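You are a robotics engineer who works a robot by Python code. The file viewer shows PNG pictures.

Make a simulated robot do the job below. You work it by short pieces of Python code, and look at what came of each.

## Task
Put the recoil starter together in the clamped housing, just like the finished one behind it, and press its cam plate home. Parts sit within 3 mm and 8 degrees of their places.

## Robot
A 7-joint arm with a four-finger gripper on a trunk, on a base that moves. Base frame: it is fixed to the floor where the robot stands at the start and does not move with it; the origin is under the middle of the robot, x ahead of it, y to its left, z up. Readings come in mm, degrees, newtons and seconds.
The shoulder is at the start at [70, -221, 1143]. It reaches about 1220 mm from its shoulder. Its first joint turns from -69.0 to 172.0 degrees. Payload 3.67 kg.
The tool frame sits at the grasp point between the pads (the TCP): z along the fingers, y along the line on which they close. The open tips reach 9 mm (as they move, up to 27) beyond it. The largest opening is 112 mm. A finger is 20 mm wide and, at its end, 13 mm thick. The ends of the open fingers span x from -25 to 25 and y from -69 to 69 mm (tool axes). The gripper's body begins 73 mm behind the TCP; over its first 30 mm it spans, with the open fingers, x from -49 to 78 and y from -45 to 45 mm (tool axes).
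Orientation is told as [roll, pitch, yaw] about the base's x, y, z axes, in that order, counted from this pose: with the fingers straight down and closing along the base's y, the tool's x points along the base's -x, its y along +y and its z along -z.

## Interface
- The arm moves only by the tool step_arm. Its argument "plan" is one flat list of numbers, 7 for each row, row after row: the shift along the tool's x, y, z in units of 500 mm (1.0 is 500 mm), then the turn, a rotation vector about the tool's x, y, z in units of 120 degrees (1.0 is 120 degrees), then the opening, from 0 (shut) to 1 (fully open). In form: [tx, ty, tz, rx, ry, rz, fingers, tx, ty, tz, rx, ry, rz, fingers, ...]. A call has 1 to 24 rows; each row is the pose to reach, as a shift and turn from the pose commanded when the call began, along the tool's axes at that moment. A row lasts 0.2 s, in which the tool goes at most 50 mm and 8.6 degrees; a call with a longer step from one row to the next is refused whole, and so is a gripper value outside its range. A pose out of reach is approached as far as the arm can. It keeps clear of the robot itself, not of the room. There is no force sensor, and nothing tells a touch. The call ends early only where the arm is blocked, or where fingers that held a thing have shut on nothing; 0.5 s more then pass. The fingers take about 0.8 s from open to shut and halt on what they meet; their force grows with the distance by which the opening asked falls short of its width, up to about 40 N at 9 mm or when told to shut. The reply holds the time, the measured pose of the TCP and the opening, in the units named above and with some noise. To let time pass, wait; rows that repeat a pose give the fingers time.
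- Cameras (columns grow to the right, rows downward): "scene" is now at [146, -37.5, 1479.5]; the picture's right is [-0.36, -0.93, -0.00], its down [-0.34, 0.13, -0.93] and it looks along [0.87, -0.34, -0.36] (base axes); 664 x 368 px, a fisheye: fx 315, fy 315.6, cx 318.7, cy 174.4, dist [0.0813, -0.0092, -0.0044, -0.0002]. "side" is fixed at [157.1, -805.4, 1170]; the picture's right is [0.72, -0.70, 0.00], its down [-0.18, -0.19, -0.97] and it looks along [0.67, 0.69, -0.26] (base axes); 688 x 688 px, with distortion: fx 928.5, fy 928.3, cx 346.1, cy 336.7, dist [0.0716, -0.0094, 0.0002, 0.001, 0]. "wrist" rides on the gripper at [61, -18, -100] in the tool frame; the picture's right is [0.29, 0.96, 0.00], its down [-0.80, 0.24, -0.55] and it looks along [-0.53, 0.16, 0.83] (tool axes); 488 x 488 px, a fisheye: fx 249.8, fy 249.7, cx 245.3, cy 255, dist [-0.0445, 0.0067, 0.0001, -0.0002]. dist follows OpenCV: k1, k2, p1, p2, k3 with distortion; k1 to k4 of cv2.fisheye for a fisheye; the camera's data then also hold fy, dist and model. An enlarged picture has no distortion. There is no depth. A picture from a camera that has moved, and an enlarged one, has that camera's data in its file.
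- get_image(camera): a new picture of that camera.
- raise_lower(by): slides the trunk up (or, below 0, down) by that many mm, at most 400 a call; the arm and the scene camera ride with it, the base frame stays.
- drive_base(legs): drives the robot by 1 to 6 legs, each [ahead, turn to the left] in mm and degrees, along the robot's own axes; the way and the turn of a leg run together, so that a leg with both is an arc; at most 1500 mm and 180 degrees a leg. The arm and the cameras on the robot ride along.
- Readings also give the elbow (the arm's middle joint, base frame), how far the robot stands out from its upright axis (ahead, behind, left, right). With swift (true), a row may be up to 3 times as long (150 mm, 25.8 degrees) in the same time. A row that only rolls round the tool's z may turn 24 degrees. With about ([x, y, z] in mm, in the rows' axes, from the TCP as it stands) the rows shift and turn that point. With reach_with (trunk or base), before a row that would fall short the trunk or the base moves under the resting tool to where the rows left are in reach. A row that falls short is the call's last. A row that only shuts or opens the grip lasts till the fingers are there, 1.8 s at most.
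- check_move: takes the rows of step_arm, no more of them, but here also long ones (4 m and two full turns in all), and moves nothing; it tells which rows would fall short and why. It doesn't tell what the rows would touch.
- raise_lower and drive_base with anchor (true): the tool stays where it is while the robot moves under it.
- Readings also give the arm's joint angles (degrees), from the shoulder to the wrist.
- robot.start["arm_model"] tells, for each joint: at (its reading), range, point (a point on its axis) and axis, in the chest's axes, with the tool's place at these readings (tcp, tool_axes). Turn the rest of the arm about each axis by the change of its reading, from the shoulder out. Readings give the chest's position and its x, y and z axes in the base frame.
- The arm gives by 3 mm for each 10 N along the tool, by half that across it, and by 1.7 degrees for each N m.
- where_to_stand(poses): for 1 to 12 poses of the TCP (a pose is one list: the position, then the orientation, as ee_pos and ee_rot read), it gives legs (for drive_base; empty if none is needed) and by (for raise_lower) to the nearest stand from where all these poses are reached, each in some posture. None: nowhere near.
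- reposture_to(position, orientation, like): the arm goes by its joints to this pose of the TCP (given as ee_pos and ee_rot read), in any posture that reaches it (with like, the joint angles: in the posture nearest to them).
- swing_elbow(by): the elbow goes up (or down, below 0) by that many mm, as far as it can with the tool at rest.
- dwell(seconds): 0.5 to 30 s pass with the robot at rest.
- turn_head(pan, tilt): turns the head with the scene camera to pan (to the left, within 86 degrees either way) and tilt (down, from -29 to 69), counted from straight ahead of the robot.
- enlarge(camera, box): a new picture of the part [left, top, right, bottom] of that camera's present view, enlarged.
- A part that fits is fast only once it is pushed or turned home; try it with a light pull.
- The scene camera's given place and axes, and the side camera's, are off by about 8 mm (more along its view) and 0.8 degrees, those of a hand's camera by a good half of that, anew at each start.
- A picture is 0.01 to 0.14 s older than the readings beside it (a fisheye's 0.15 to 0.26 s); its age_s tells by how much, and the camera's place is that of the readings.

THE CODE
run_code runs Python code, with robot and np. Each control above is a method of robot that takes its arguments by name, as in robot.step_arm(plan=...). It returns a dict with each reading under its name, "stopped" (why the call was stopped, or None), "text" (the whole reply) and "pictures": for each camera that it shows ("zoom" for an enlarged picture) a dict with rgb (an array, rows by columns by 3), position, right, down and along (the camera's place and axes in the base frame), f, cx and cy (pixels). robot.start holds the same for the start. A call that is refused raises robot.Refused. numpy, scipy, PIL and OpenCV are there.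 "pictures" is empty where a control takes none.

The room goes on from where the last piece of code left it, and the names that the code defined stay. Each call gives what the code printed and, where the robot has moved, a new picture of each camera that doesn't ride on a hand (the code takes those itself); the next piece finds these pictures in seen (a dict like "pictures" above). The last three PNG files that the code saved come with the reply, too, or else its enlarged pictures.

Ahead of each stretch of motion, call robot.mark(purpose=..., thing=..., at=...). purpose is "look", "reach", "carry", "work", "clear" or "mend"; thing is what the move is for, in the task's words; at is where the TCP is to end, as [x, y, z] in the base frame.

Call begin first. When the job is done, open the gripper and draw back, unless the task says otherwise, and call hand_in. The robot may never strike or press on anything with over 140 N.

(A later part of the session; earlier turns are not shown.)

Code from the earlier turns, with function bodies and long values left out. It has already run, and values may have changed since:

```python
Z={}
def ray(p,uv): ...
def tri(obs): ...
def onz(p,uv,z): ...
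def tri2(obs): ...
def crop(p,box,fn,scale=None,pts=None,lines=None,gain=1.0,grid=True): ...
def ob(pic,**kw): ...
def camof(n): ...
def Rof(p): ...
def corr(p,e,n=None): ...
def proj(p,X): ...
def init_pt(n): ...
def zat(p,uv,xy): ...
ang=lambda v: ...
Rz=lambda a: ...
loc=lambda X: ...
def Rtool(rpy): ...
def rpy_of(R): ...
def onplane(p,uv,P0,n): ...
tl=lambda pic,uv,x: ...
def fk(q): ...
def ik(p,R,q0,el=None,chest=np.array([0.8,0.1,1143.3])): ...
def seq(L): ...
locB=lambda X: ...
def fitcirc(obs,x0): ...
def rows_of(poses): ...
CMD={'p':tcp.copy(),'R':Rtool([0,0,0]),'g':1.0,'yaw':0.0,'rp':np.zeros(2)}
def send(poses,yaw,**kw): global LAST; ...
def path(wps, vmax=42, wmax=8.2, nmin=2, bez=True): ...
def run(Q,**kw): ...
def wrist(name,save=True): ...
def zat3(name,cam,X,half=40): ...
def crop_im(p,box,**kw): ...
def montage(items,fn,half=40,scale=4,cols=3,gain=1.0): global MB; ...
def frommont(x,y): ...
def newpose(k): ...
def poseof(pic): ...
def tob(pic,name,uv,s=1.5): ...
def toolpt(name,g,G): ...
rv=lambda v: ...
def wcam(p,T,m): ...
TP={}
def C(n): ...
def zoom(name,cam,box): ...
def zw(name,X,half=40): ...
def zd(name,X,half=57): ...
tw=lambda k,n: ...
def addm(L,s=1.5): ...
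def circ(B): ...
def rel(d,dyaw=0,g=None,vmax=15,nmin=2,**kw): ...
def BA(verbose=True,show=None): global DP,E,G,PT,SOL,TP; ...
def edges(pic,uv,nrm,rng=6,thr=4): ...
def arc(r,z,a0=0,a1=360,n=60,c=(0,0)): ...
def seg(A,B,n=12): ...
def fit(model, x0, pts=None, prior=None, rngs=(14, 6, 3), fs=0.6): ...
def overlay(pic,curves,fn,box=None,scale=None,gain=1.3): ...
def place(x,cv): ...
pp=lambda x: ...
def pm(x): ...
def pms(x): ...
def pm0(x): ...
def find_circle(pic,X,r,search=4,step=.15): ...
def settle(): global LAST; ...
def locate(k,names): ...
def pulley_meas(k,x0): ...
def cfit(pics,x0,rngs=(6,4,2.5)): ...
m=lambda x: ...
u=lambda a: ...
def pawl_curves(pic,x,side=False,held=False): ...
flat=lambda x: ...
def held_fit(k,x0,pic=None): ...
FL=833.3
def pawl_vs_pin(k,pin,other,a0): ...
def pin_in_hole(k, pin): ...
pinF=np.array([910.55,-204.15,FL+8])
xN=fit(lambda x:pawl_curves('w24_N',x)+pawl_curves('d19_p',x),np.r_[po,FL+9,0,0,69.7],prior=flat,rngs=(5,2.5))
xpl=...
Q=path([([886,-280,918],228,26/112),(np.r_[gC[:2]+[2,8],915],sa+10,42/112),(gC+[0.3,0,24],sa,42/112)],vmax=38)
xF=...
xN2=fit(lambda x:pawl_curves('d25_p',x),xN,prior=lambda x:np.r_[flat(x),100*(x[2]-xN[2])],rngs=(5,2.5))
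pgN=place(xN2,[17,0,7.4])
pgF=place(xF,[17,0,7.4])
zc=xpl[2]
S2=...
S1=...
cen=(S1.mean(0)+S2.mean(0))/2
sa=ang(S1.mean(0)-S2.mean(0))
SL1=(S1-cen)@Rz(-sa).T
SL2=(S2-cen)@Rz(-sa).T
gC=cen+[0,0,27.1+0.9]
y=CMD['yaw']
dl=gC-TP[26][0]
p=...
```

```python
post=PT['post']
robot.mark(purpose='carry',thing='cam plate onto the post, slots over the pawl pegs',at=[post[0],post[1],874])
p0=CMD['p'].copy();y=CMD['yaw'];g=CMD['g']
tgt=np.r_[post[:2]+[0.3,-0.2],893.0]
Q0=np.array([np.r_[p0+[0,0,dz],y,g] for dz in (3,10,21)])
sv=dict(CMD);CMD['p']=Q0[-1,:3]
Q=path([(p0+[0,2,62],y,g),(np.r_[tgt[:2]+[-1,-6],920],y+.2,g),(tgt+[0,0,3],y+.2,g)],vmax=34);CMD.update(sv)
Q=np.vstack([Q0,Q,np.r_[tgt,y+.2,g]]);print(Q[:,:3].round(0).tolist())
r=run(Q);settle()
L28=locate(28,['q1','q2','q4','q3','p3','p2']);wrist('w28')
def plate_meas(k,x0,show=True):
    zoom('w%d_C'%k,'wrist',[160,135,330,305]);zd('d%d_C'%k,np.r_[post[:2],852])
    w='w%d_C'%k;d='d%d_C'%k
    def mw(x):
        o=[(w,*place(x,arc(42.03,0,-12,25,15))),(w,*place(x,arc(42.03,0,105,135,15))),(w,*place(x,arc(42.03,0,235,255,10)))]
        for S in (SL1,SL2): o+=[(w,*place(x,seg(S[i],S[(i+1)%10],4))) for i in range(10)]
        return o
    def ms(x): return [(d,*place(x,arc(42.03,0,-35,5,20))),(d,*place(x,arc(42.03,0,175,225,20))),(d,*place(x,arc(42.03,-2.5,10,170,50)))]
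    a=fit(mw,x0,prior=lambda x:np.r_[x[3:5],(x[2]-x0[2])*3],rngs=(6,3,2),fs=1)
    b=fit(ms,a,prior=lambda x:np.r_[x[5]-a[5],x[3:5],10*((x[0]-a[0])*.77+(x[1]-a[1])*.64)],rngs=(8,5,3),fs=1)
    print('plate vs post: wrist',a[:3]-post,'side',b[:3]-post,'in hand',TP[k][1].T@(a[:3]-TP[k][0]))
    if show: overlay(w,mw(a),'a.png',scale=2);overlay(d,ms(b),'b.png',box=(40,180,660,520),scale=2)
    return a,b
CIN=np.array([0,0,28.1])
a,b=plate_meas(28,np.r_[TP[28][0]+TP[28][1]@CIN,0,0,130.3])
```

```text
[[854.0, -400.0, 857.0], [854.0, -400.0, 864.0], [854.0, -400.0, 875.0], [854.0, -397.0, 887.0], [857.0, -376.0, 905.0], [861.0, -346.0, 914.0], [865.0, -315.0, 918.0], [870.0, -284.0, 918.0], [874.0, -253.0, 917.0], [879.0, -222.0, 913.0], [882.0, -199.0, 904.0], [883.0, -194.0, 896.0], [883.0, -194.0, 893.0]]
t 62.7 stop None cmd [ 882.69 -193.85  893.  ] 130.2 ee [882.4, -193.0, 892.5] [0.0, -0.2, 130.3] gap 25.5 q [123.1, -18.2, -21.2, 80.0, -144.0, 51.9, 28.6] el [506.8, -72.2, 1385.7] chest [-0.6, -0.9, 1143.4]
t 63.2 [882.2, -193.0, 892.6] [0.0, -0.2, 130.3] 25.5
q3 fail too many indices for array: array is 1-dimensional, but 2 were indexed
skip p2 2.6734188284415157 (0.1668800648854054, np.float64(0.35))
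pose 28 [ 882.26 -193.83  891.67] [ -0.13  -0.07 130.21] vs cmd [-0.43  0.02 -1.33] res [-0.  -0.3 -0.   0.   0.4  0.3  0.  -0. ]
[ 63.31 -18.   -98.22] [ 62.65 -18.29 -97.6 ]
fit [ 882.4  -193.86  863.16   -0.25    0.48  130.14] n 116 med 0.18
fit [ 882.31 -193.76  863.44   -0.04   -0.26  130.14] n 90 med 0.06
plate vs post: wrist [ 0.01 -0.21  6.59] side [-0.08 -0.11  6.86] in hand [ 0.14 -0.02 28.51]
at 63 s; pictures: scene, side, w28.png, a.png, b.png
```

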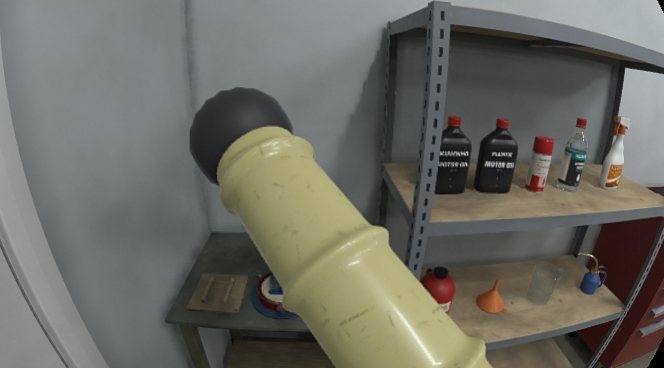

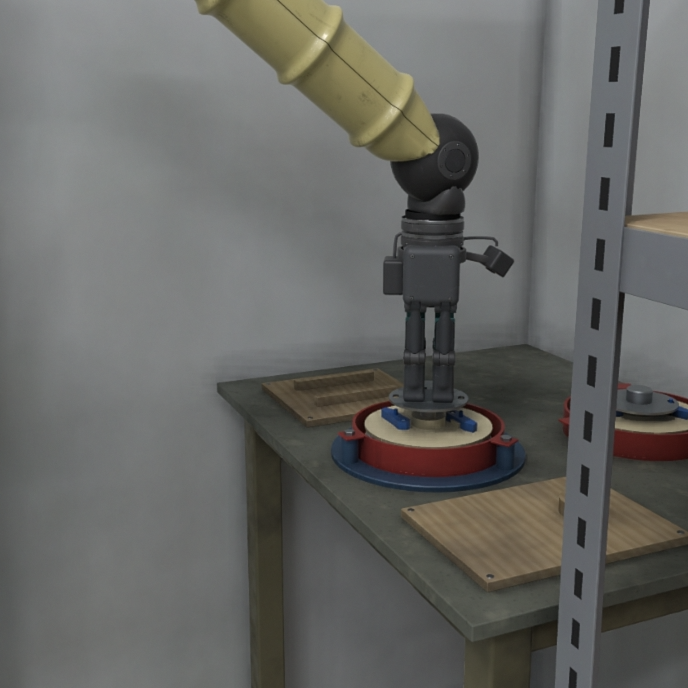

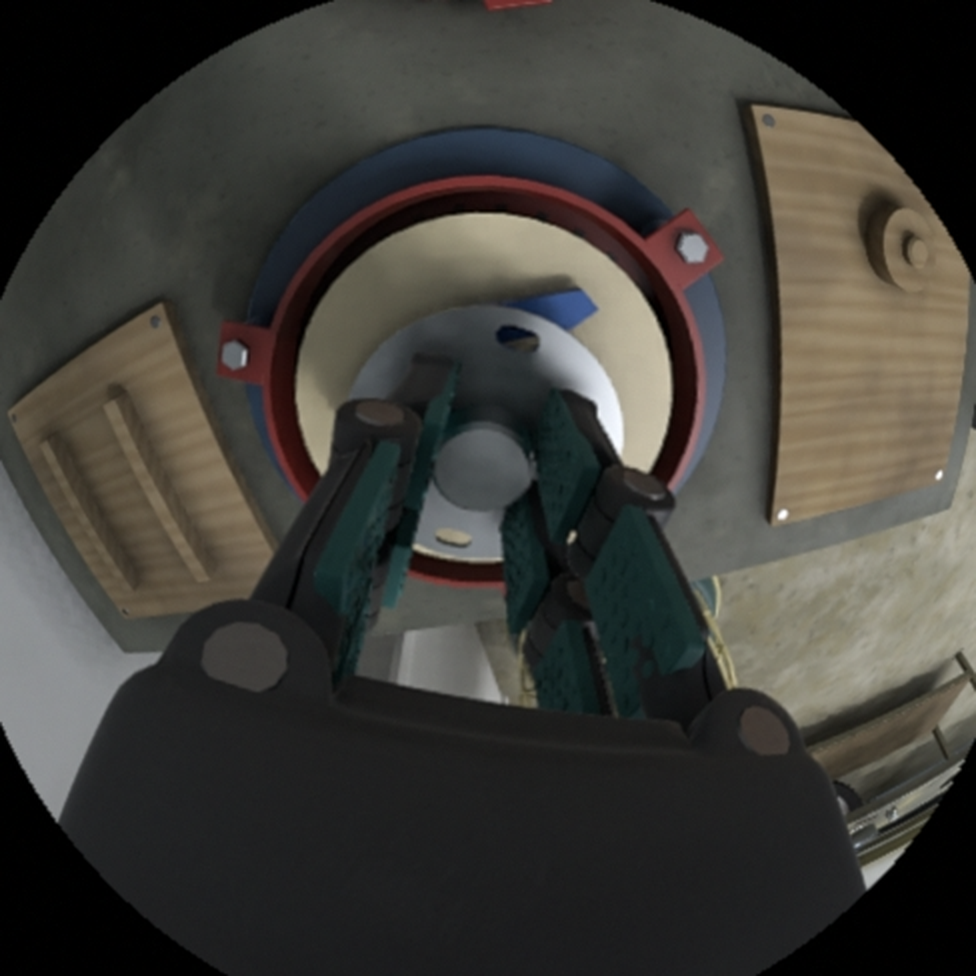

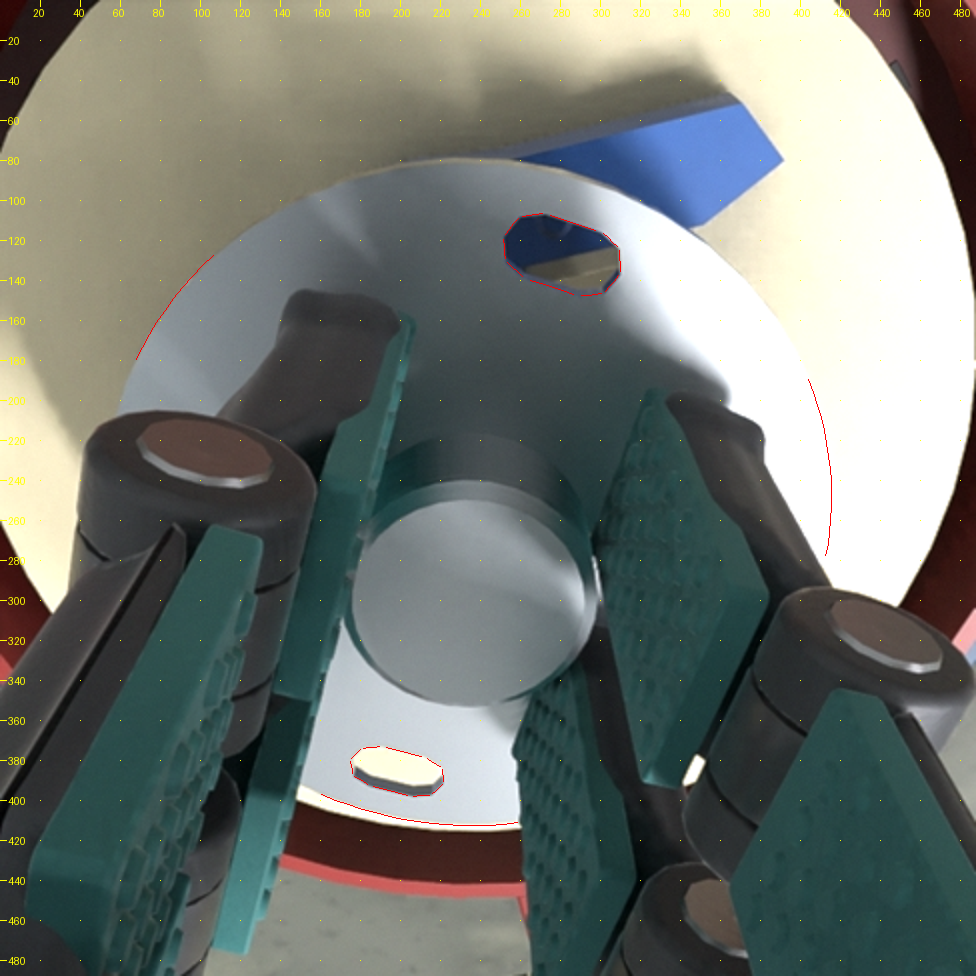

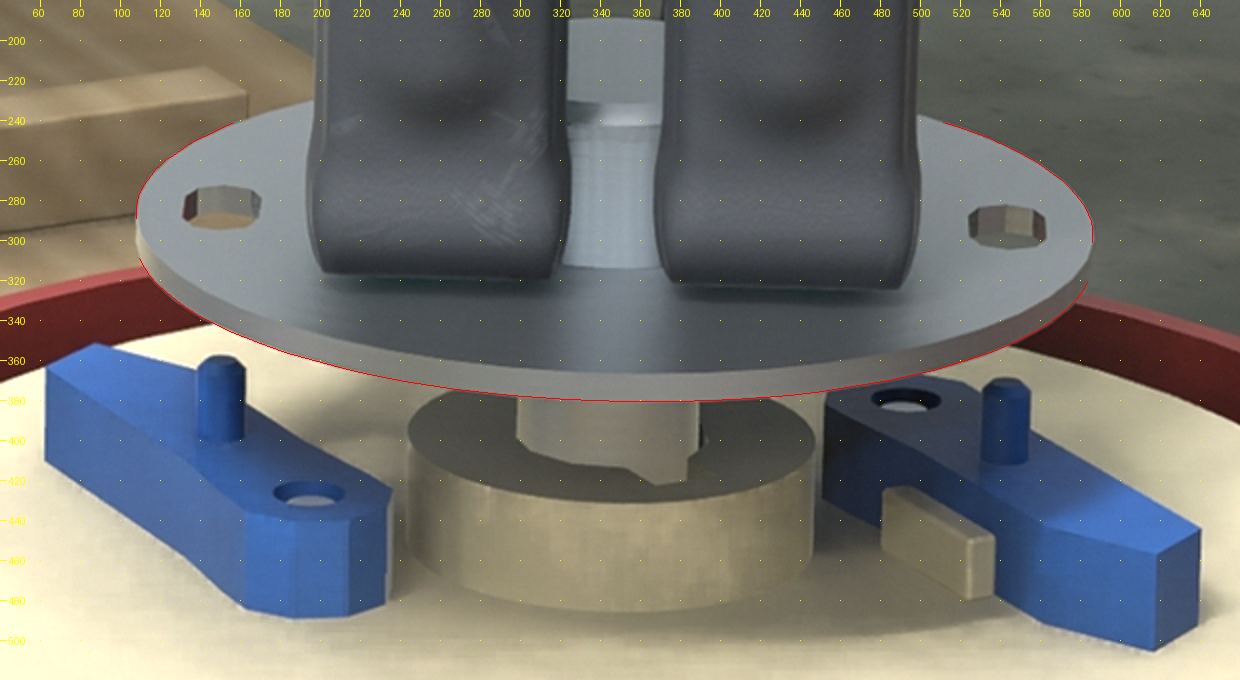

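```python
CIN=np.array([0.1,0,28.3])
p=CMD['p']+[0.15,0.1,0];y=CMD['yaw']
r=run(np.array([np.r_[p+[0,0,dz],y,g] for dz in (-2,-4.5,-7,-9.5,-12,-14.5)]));settle()
L29=locate(29,['q1','q2','q4','p3'])
a,b=plate_meas(29,np.r_[TP[29][0]+TP[29][1]@CIN,0,0,130.2])
```

```text
t 64.8 stop None cmd [ 882.84 -193.75  878.5 ] 130.2 ee [882.6, -193.9, 877.5] [0.0, -0.2, 130.3] gap 25.5 q [122.0, -18.2, -21.3, 79.8, -143.5, 51.1, 28.3] el [512.0, -74.6, 1382.6] chest [-0.8, -1.0, 1143.4]
t 65.3 [882.6, -193.9, 877.5] [0.0, -0.2, 130.3] 25.5
pose 29 [ 882.34 -193.97  877.01] [ -0.14  -0.12 130.21] vs cmd [-0.5  -0.22 -1.49] res [-0.1 -0.  -0.1 -0.1  0.3 -0.   0.1  0. ]
fit [ 882.49 -193.98  848.65   -0.     -0.09  130.19] n 123 med 0.24
fit [ 882.44 -193.93  848.82    0.04   -0.24  130.19] n 94 med 0.01
plate vs post: wrist [ 0.1  -0.33 -7.93] side [ 0.06 -0.28 -7.76] in hand [ 0.16 -0.04 28.36]
at 65 s; pictures: scene, side, a.png, b.png
```

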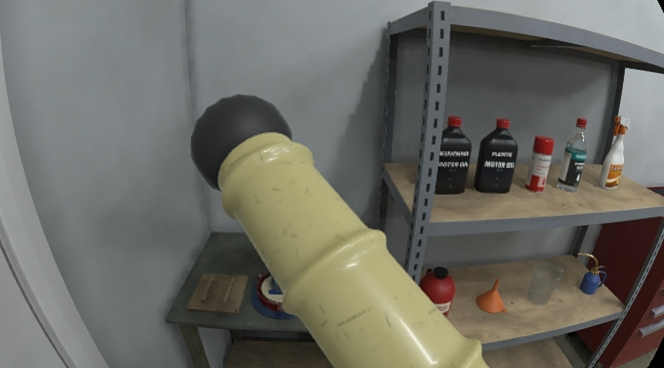

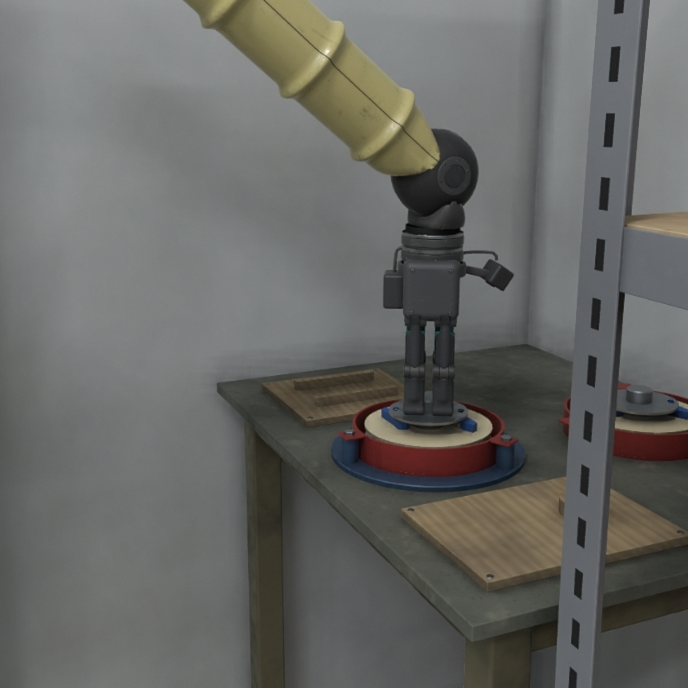

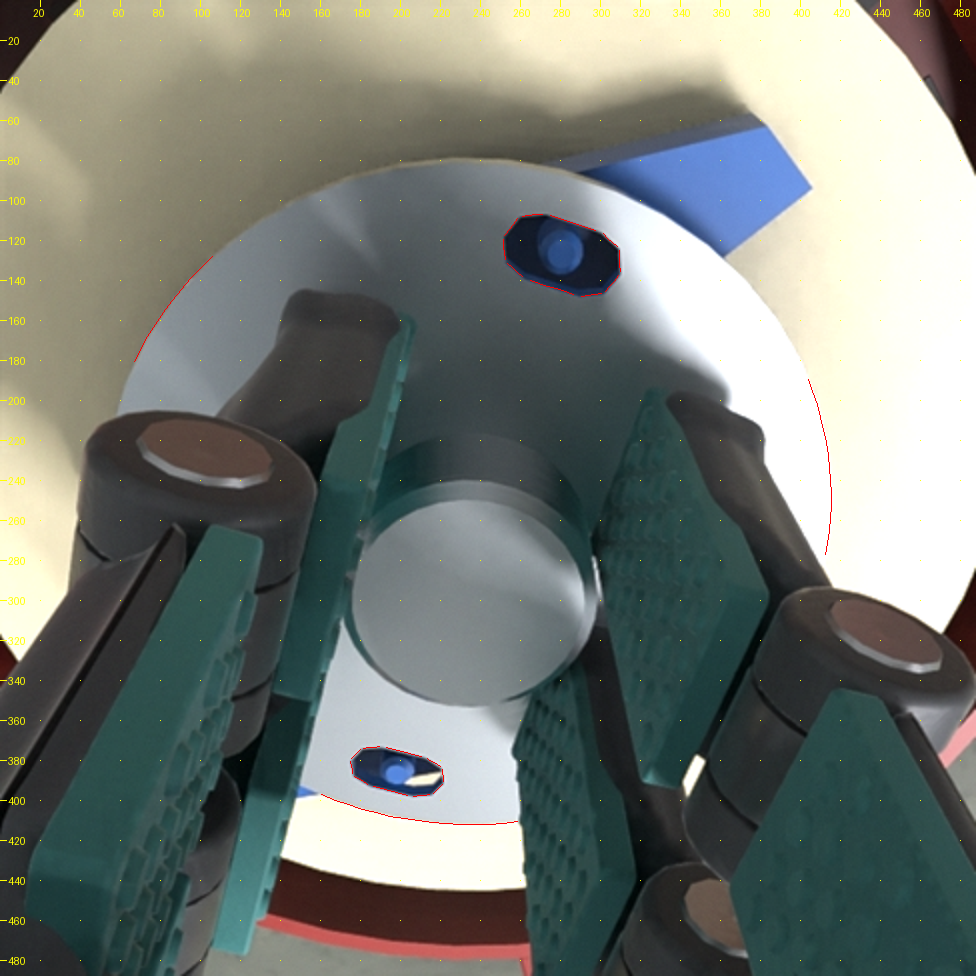

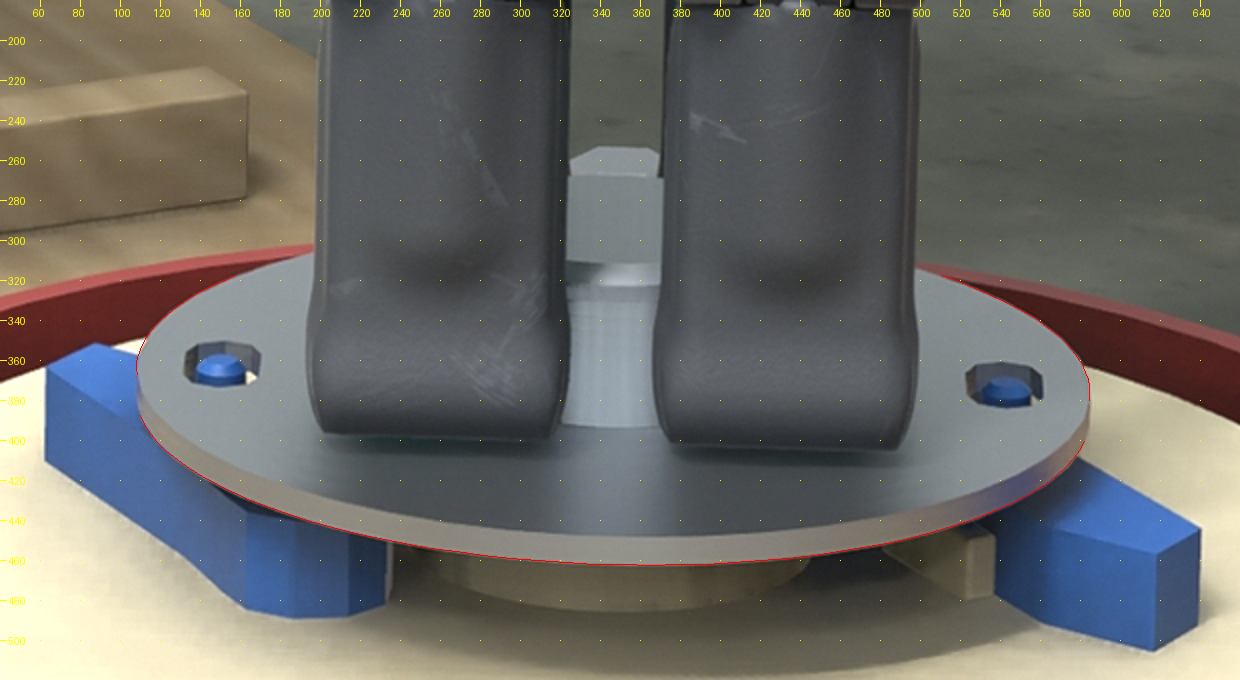

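```python
robot.mark(purpose='work',thing='press the cam plate home',at=[post[0],post[1],874])
p=CMD['p'].copy();ZFREE=p[2]-848.8
r=run(np.array([np.r_[p+[0,0,dz],y,g] for dz in (-2,-4.5,-7,-9.5,-12)]));settle()
L30=locate(30,['q1','q2','q4','p3'])
a,b=plate_meas(30,np.r_[TP[30][0]+TP[30][1]@CIN,0,0,130.2])
print('force about',(TP[30][0][2]-CMD['p'][2]+1.4)/.3)
```

```text
t 66.5 stop None cmd [ 882.84 -193.75  866.5 ] 130.2 ee [883.2, -195.2, 873.7] [0.1, -0.1, 130.3] gap 25.5 q [121.5, -18.3, -21.4, 79.5, -143.3, 51.0, 28.3] el [512.3, -72.1, 1373.0] chest [-1.3, -0.1, 1143.4]
t 67.0 [883.2, -195.2, 873.7] [0.1, -0.1, 130.3] 25.5
pose 30 [ 882.32 -193.76  874.1 ] [ -0.09  -0.08 130.28] vs cmd [-0.51 -0.    7.6 ] res [-0.2 -0.  -0.   0.   0.3  0.  -0.1  0.3]
fit [ 882.44 -193.75  845.73    0.2     0.04  130.1 ] n 123 med 0.24
fit [ 882.34 -193.64  845.89    0.03   -0.07  130.1 ] n 94 med 0.01
plate vs post: wrist [  0.05  -0.1  -10.84] side [ -0.04   0.01 -10.68] in hand [ 0.11 -0.04 28.37]
force about 29.99937303383346
at 67 s; pictures: scene, side, a.png, b.png
```

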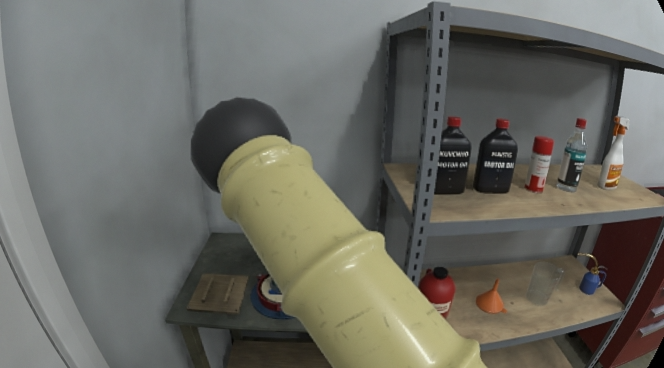

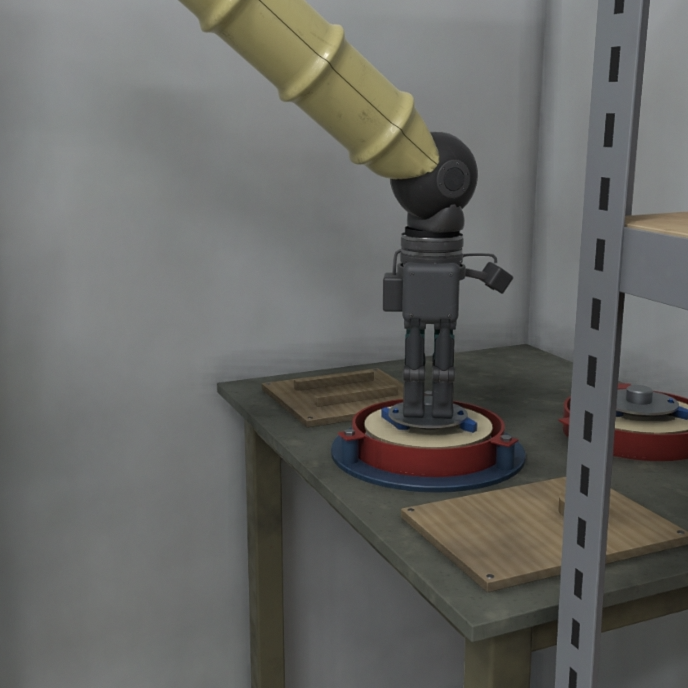

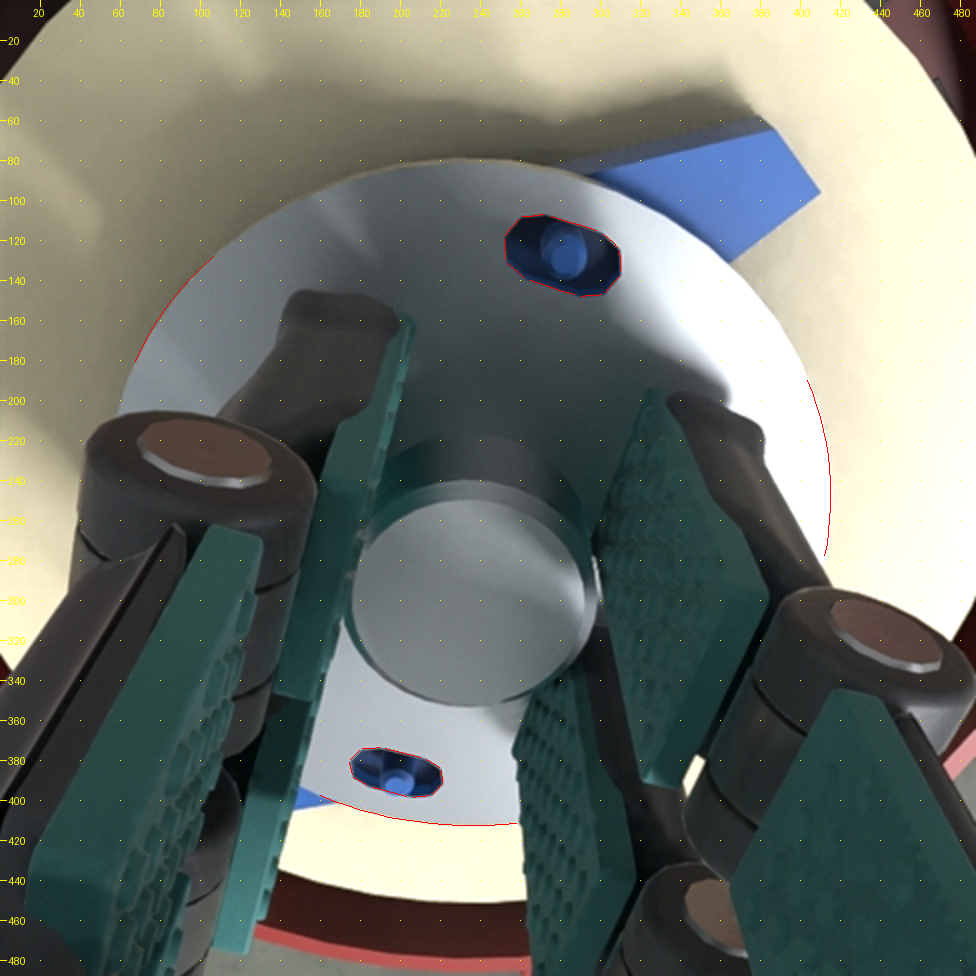

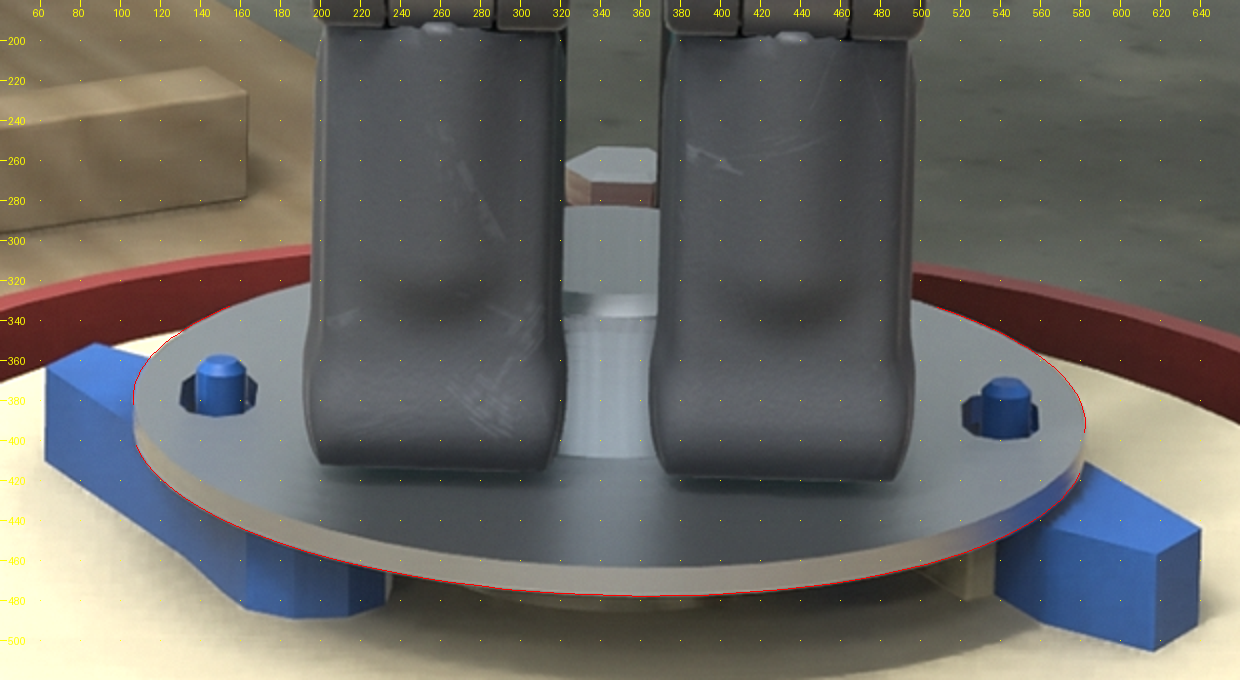

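```python
robot.mark(purpose='work',thing='light pull on the cam plate to check that it holds',at=[post[0],post[1],875])
p=CMD['p'].copy()
r=run(np.array([np.r_[p[:2],z,y,g] for z in (870.5,874.5,876.5,877.9)]));settle()
L31=locate(31,['q1','q2','q4','p3'])
a,b=plate_meas(31,np.r_[TP[31][0]+TP[31][1]@CIN,0,0,130.2])
print('free plate would be at',CMD['p'][2]-ZFREE,'force about',(TP[31][0][2]-CMD['p'][2]+1.4)/.3)
```

```text
t 68.0 stop None cmd [ 882.84 -193.75  877.9 ] 130.2 ee [883.2, -195.2, 873.7] [0.1, -0.2, 130.3] gap 25.5 q [121.8, -18.5, -21.5, 79.9, -143.1, 51.0, 28.0] el [510.8, -70.0, 1378.7] chest [0.1, -0.0, 1143.7]
t 68.5 [883.2, -195.2, 873.7] [0.1, -0.2, 130.4] 25.5
pose 31 [ 882.36 -193.78  874.1 ] [ -0.09  -0.13 130.3 ] vs cmd [-0.48 -0.03 -3.8 ] res [-0.2 -0.  -0.   0.   0.4  0.1 -0.1  0.2]
fit [ 882.45 -193.76  845.74    0.22    0.04  130.11] n 123 med 0.24
fit [ 882.35 -193.64  845.9     0.04   -0.06  130.11] n 94 med 0.02
plate vs post: wrist [  0.06  -0.11 -10.84] side [ -0.04   0.01 -10.68] in hand [ 0.11 -0.04 28.36]
free plate would be at 848.1999999999999 force about -7.995360502271676
at 69 s; pictures: scene, side, a.png, b.png
```

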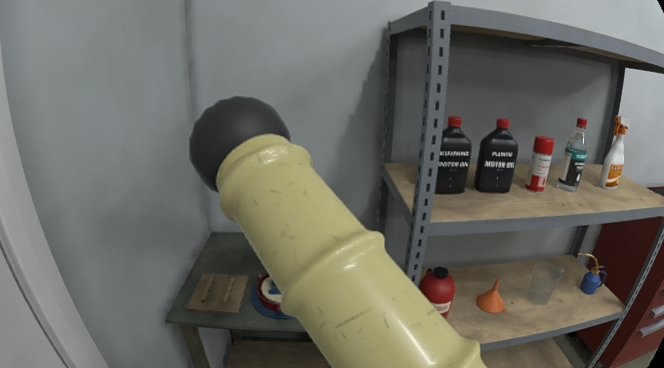

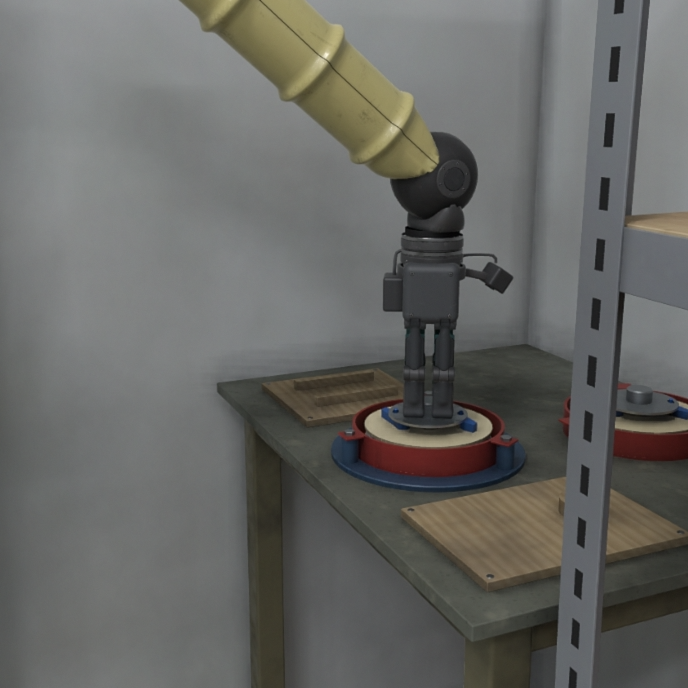

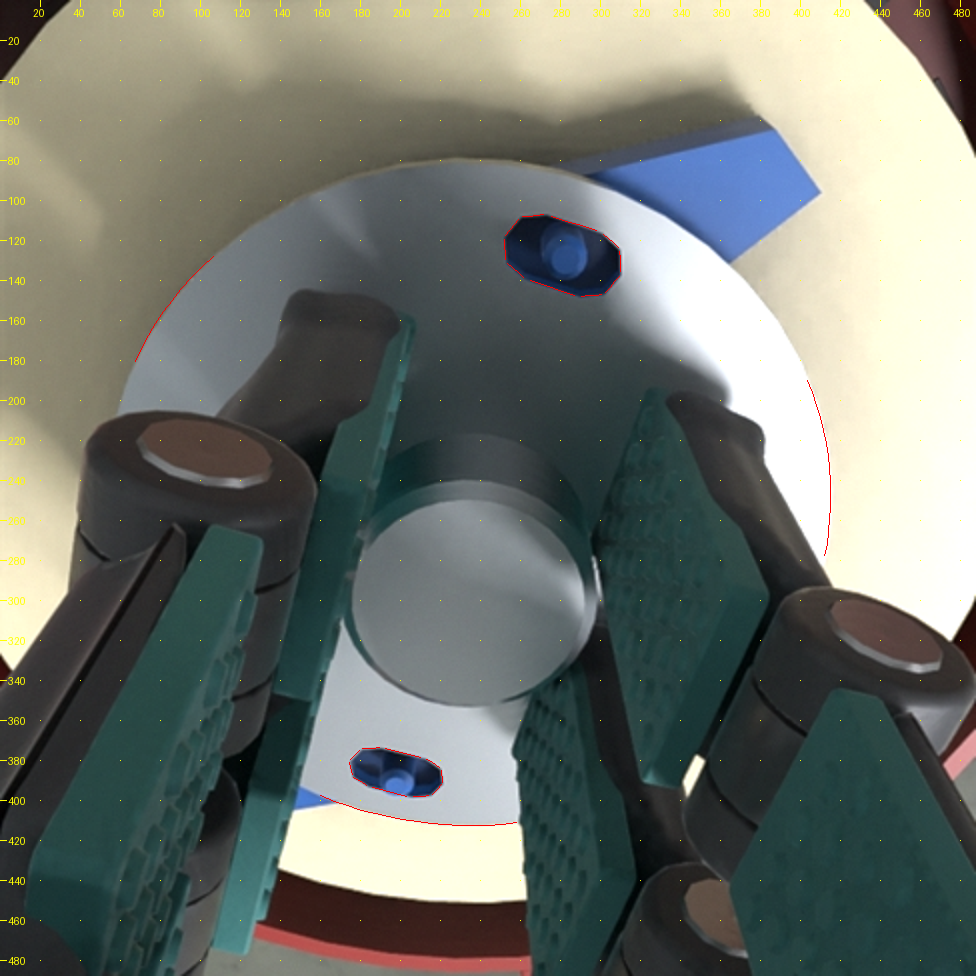

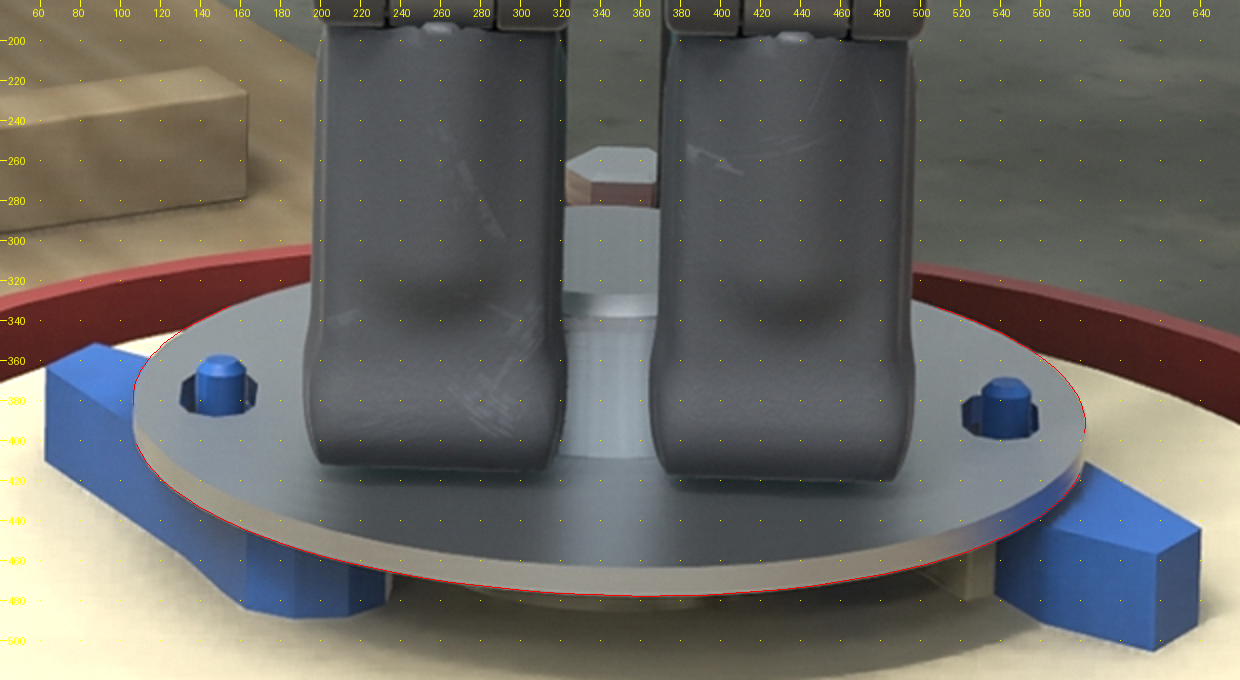

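```python
robot.mark(purpose='clear',thing='cam plate',at=[820,-200,1010])
p=CMD['p'].copy()
Q0=np.array([np.r_[p,y,42/112],np.r_[p+[0,0,6],y,46/112],np.r_[p+[0,0,20],y,54/112]])
sv=dict(CMD);CMD['p']=Q0[-1,:3];CMD['g']=54/112
Q=path([(p+[0,0,90],y,.9),([820,-200,1010],y,1.0)],vmax=38);CMD.update(sv)
r=run(np.vstack([Q0,Q]));settle()
L32=locate(32,['q1','q2','q4','q3','p3','p2','p1'])
zd('d32_C',np.r_[post[:2],845],85);zw('w32_C',np.r_[post[:2],845],85);zoom('s32','scene',[245,222,335,322])
def mf(x):
    o=[('w32_C',*place(x,arc(42.03,0,0,354,60))),('d32_C',*place(x,arc(42.03,-2.5,10,170,50))),('d32_C',*place(x,arc(42.03,0,-50,5,20))),('d32_C',*place(x,arc(42.03,0,175,235,20)))]
    for S in (SL1,SL2): o+=[('w32_C',*place(x,seg(S[i],S[(i+1)%10],4))) for i in range(10)]
    return o
xfin=fit(mf,b,rngs=(4,2.5));print(xfin[:3]-post)
```

```text
t 71.0 stop None cmd [ 820. -200. 1010.] 130.2 ee [818.9, -201.2, 1010.4] [-0.2, 0.2, 130.5] gap 110.3 q [138.5, -15.0, -14.0, 91.0, -153.8, 52.2, 32.0] el [428.7, -97.3, 1497.6] chest [0.6, -0.8, 1142.8]
t 71.5 [819.1, -200.9, 1010.0] [-0.1, 0.1, 130.5] 110.3
skip q3 3.1136679070746185 (0.1211172453636642, np.float64(1.0))
skip p2 2.894025081091047 (0.14697501630056697, np.float64(1.0))
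skip p1 2.899841128796307 (0.2934740584644313, np.float64(0.8))
pose 32 [ 819.21 -200.74 1009.48] [ -0.29   0.01 130.36] vs cmd [-0.79 -0.74 -0.52] res [-0.  -0.3 -0.   0.1  0.2  0.3 -0.2 -0. ]
fit [ 882.57 -193.48  845.88    0.03   -0.09  130.07] n 230 med 0.25
[  0.19   0.17 -10.7 ]
at 72 s; pictures: scene, side, 390_zoom.png, 391_zoom.png, 392_zoom.png
```

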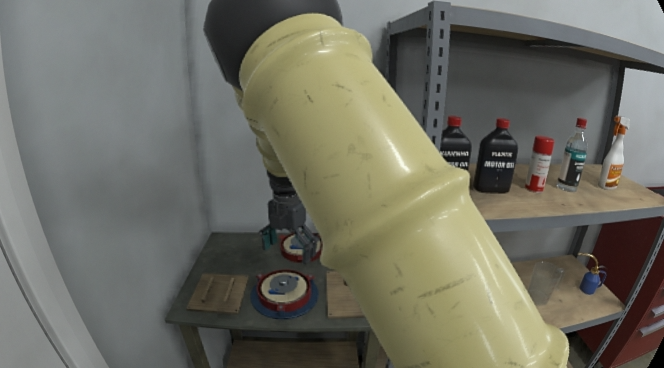

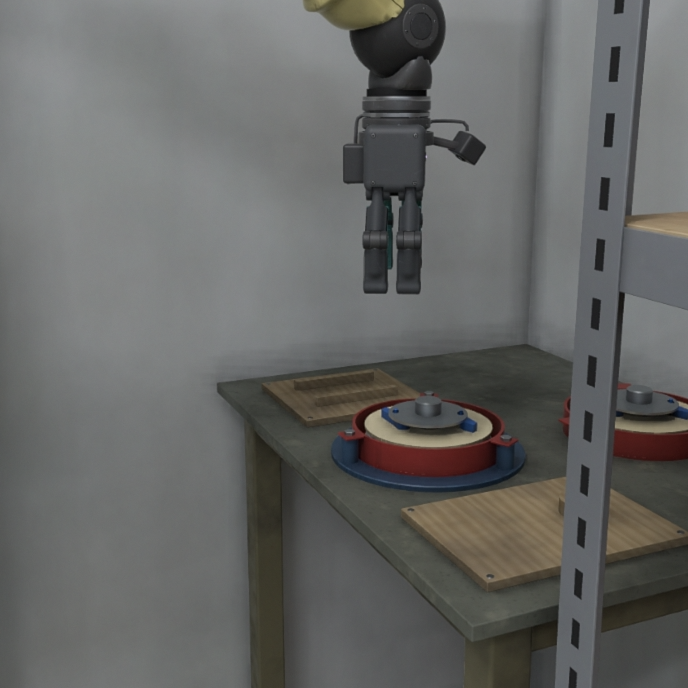

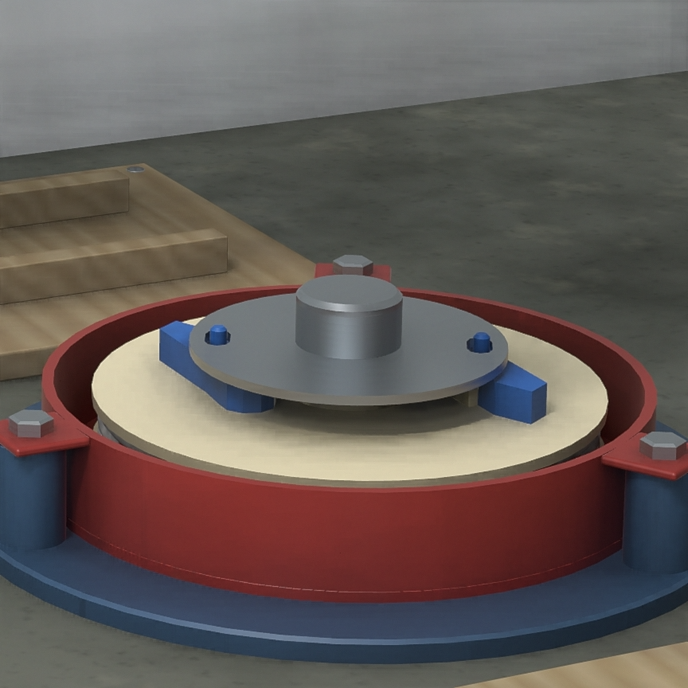

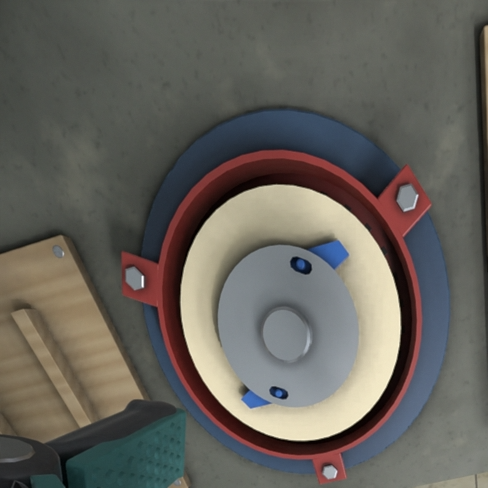

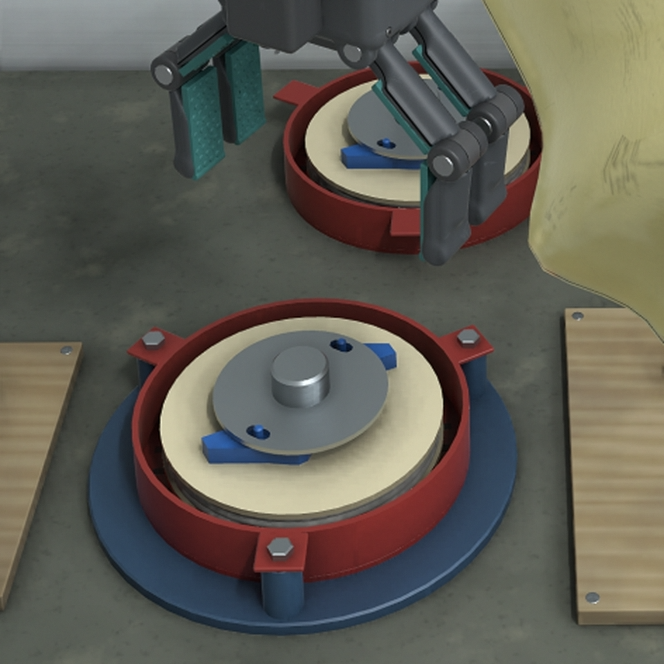

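Request:
hand_in()

```text
Handed in.
```

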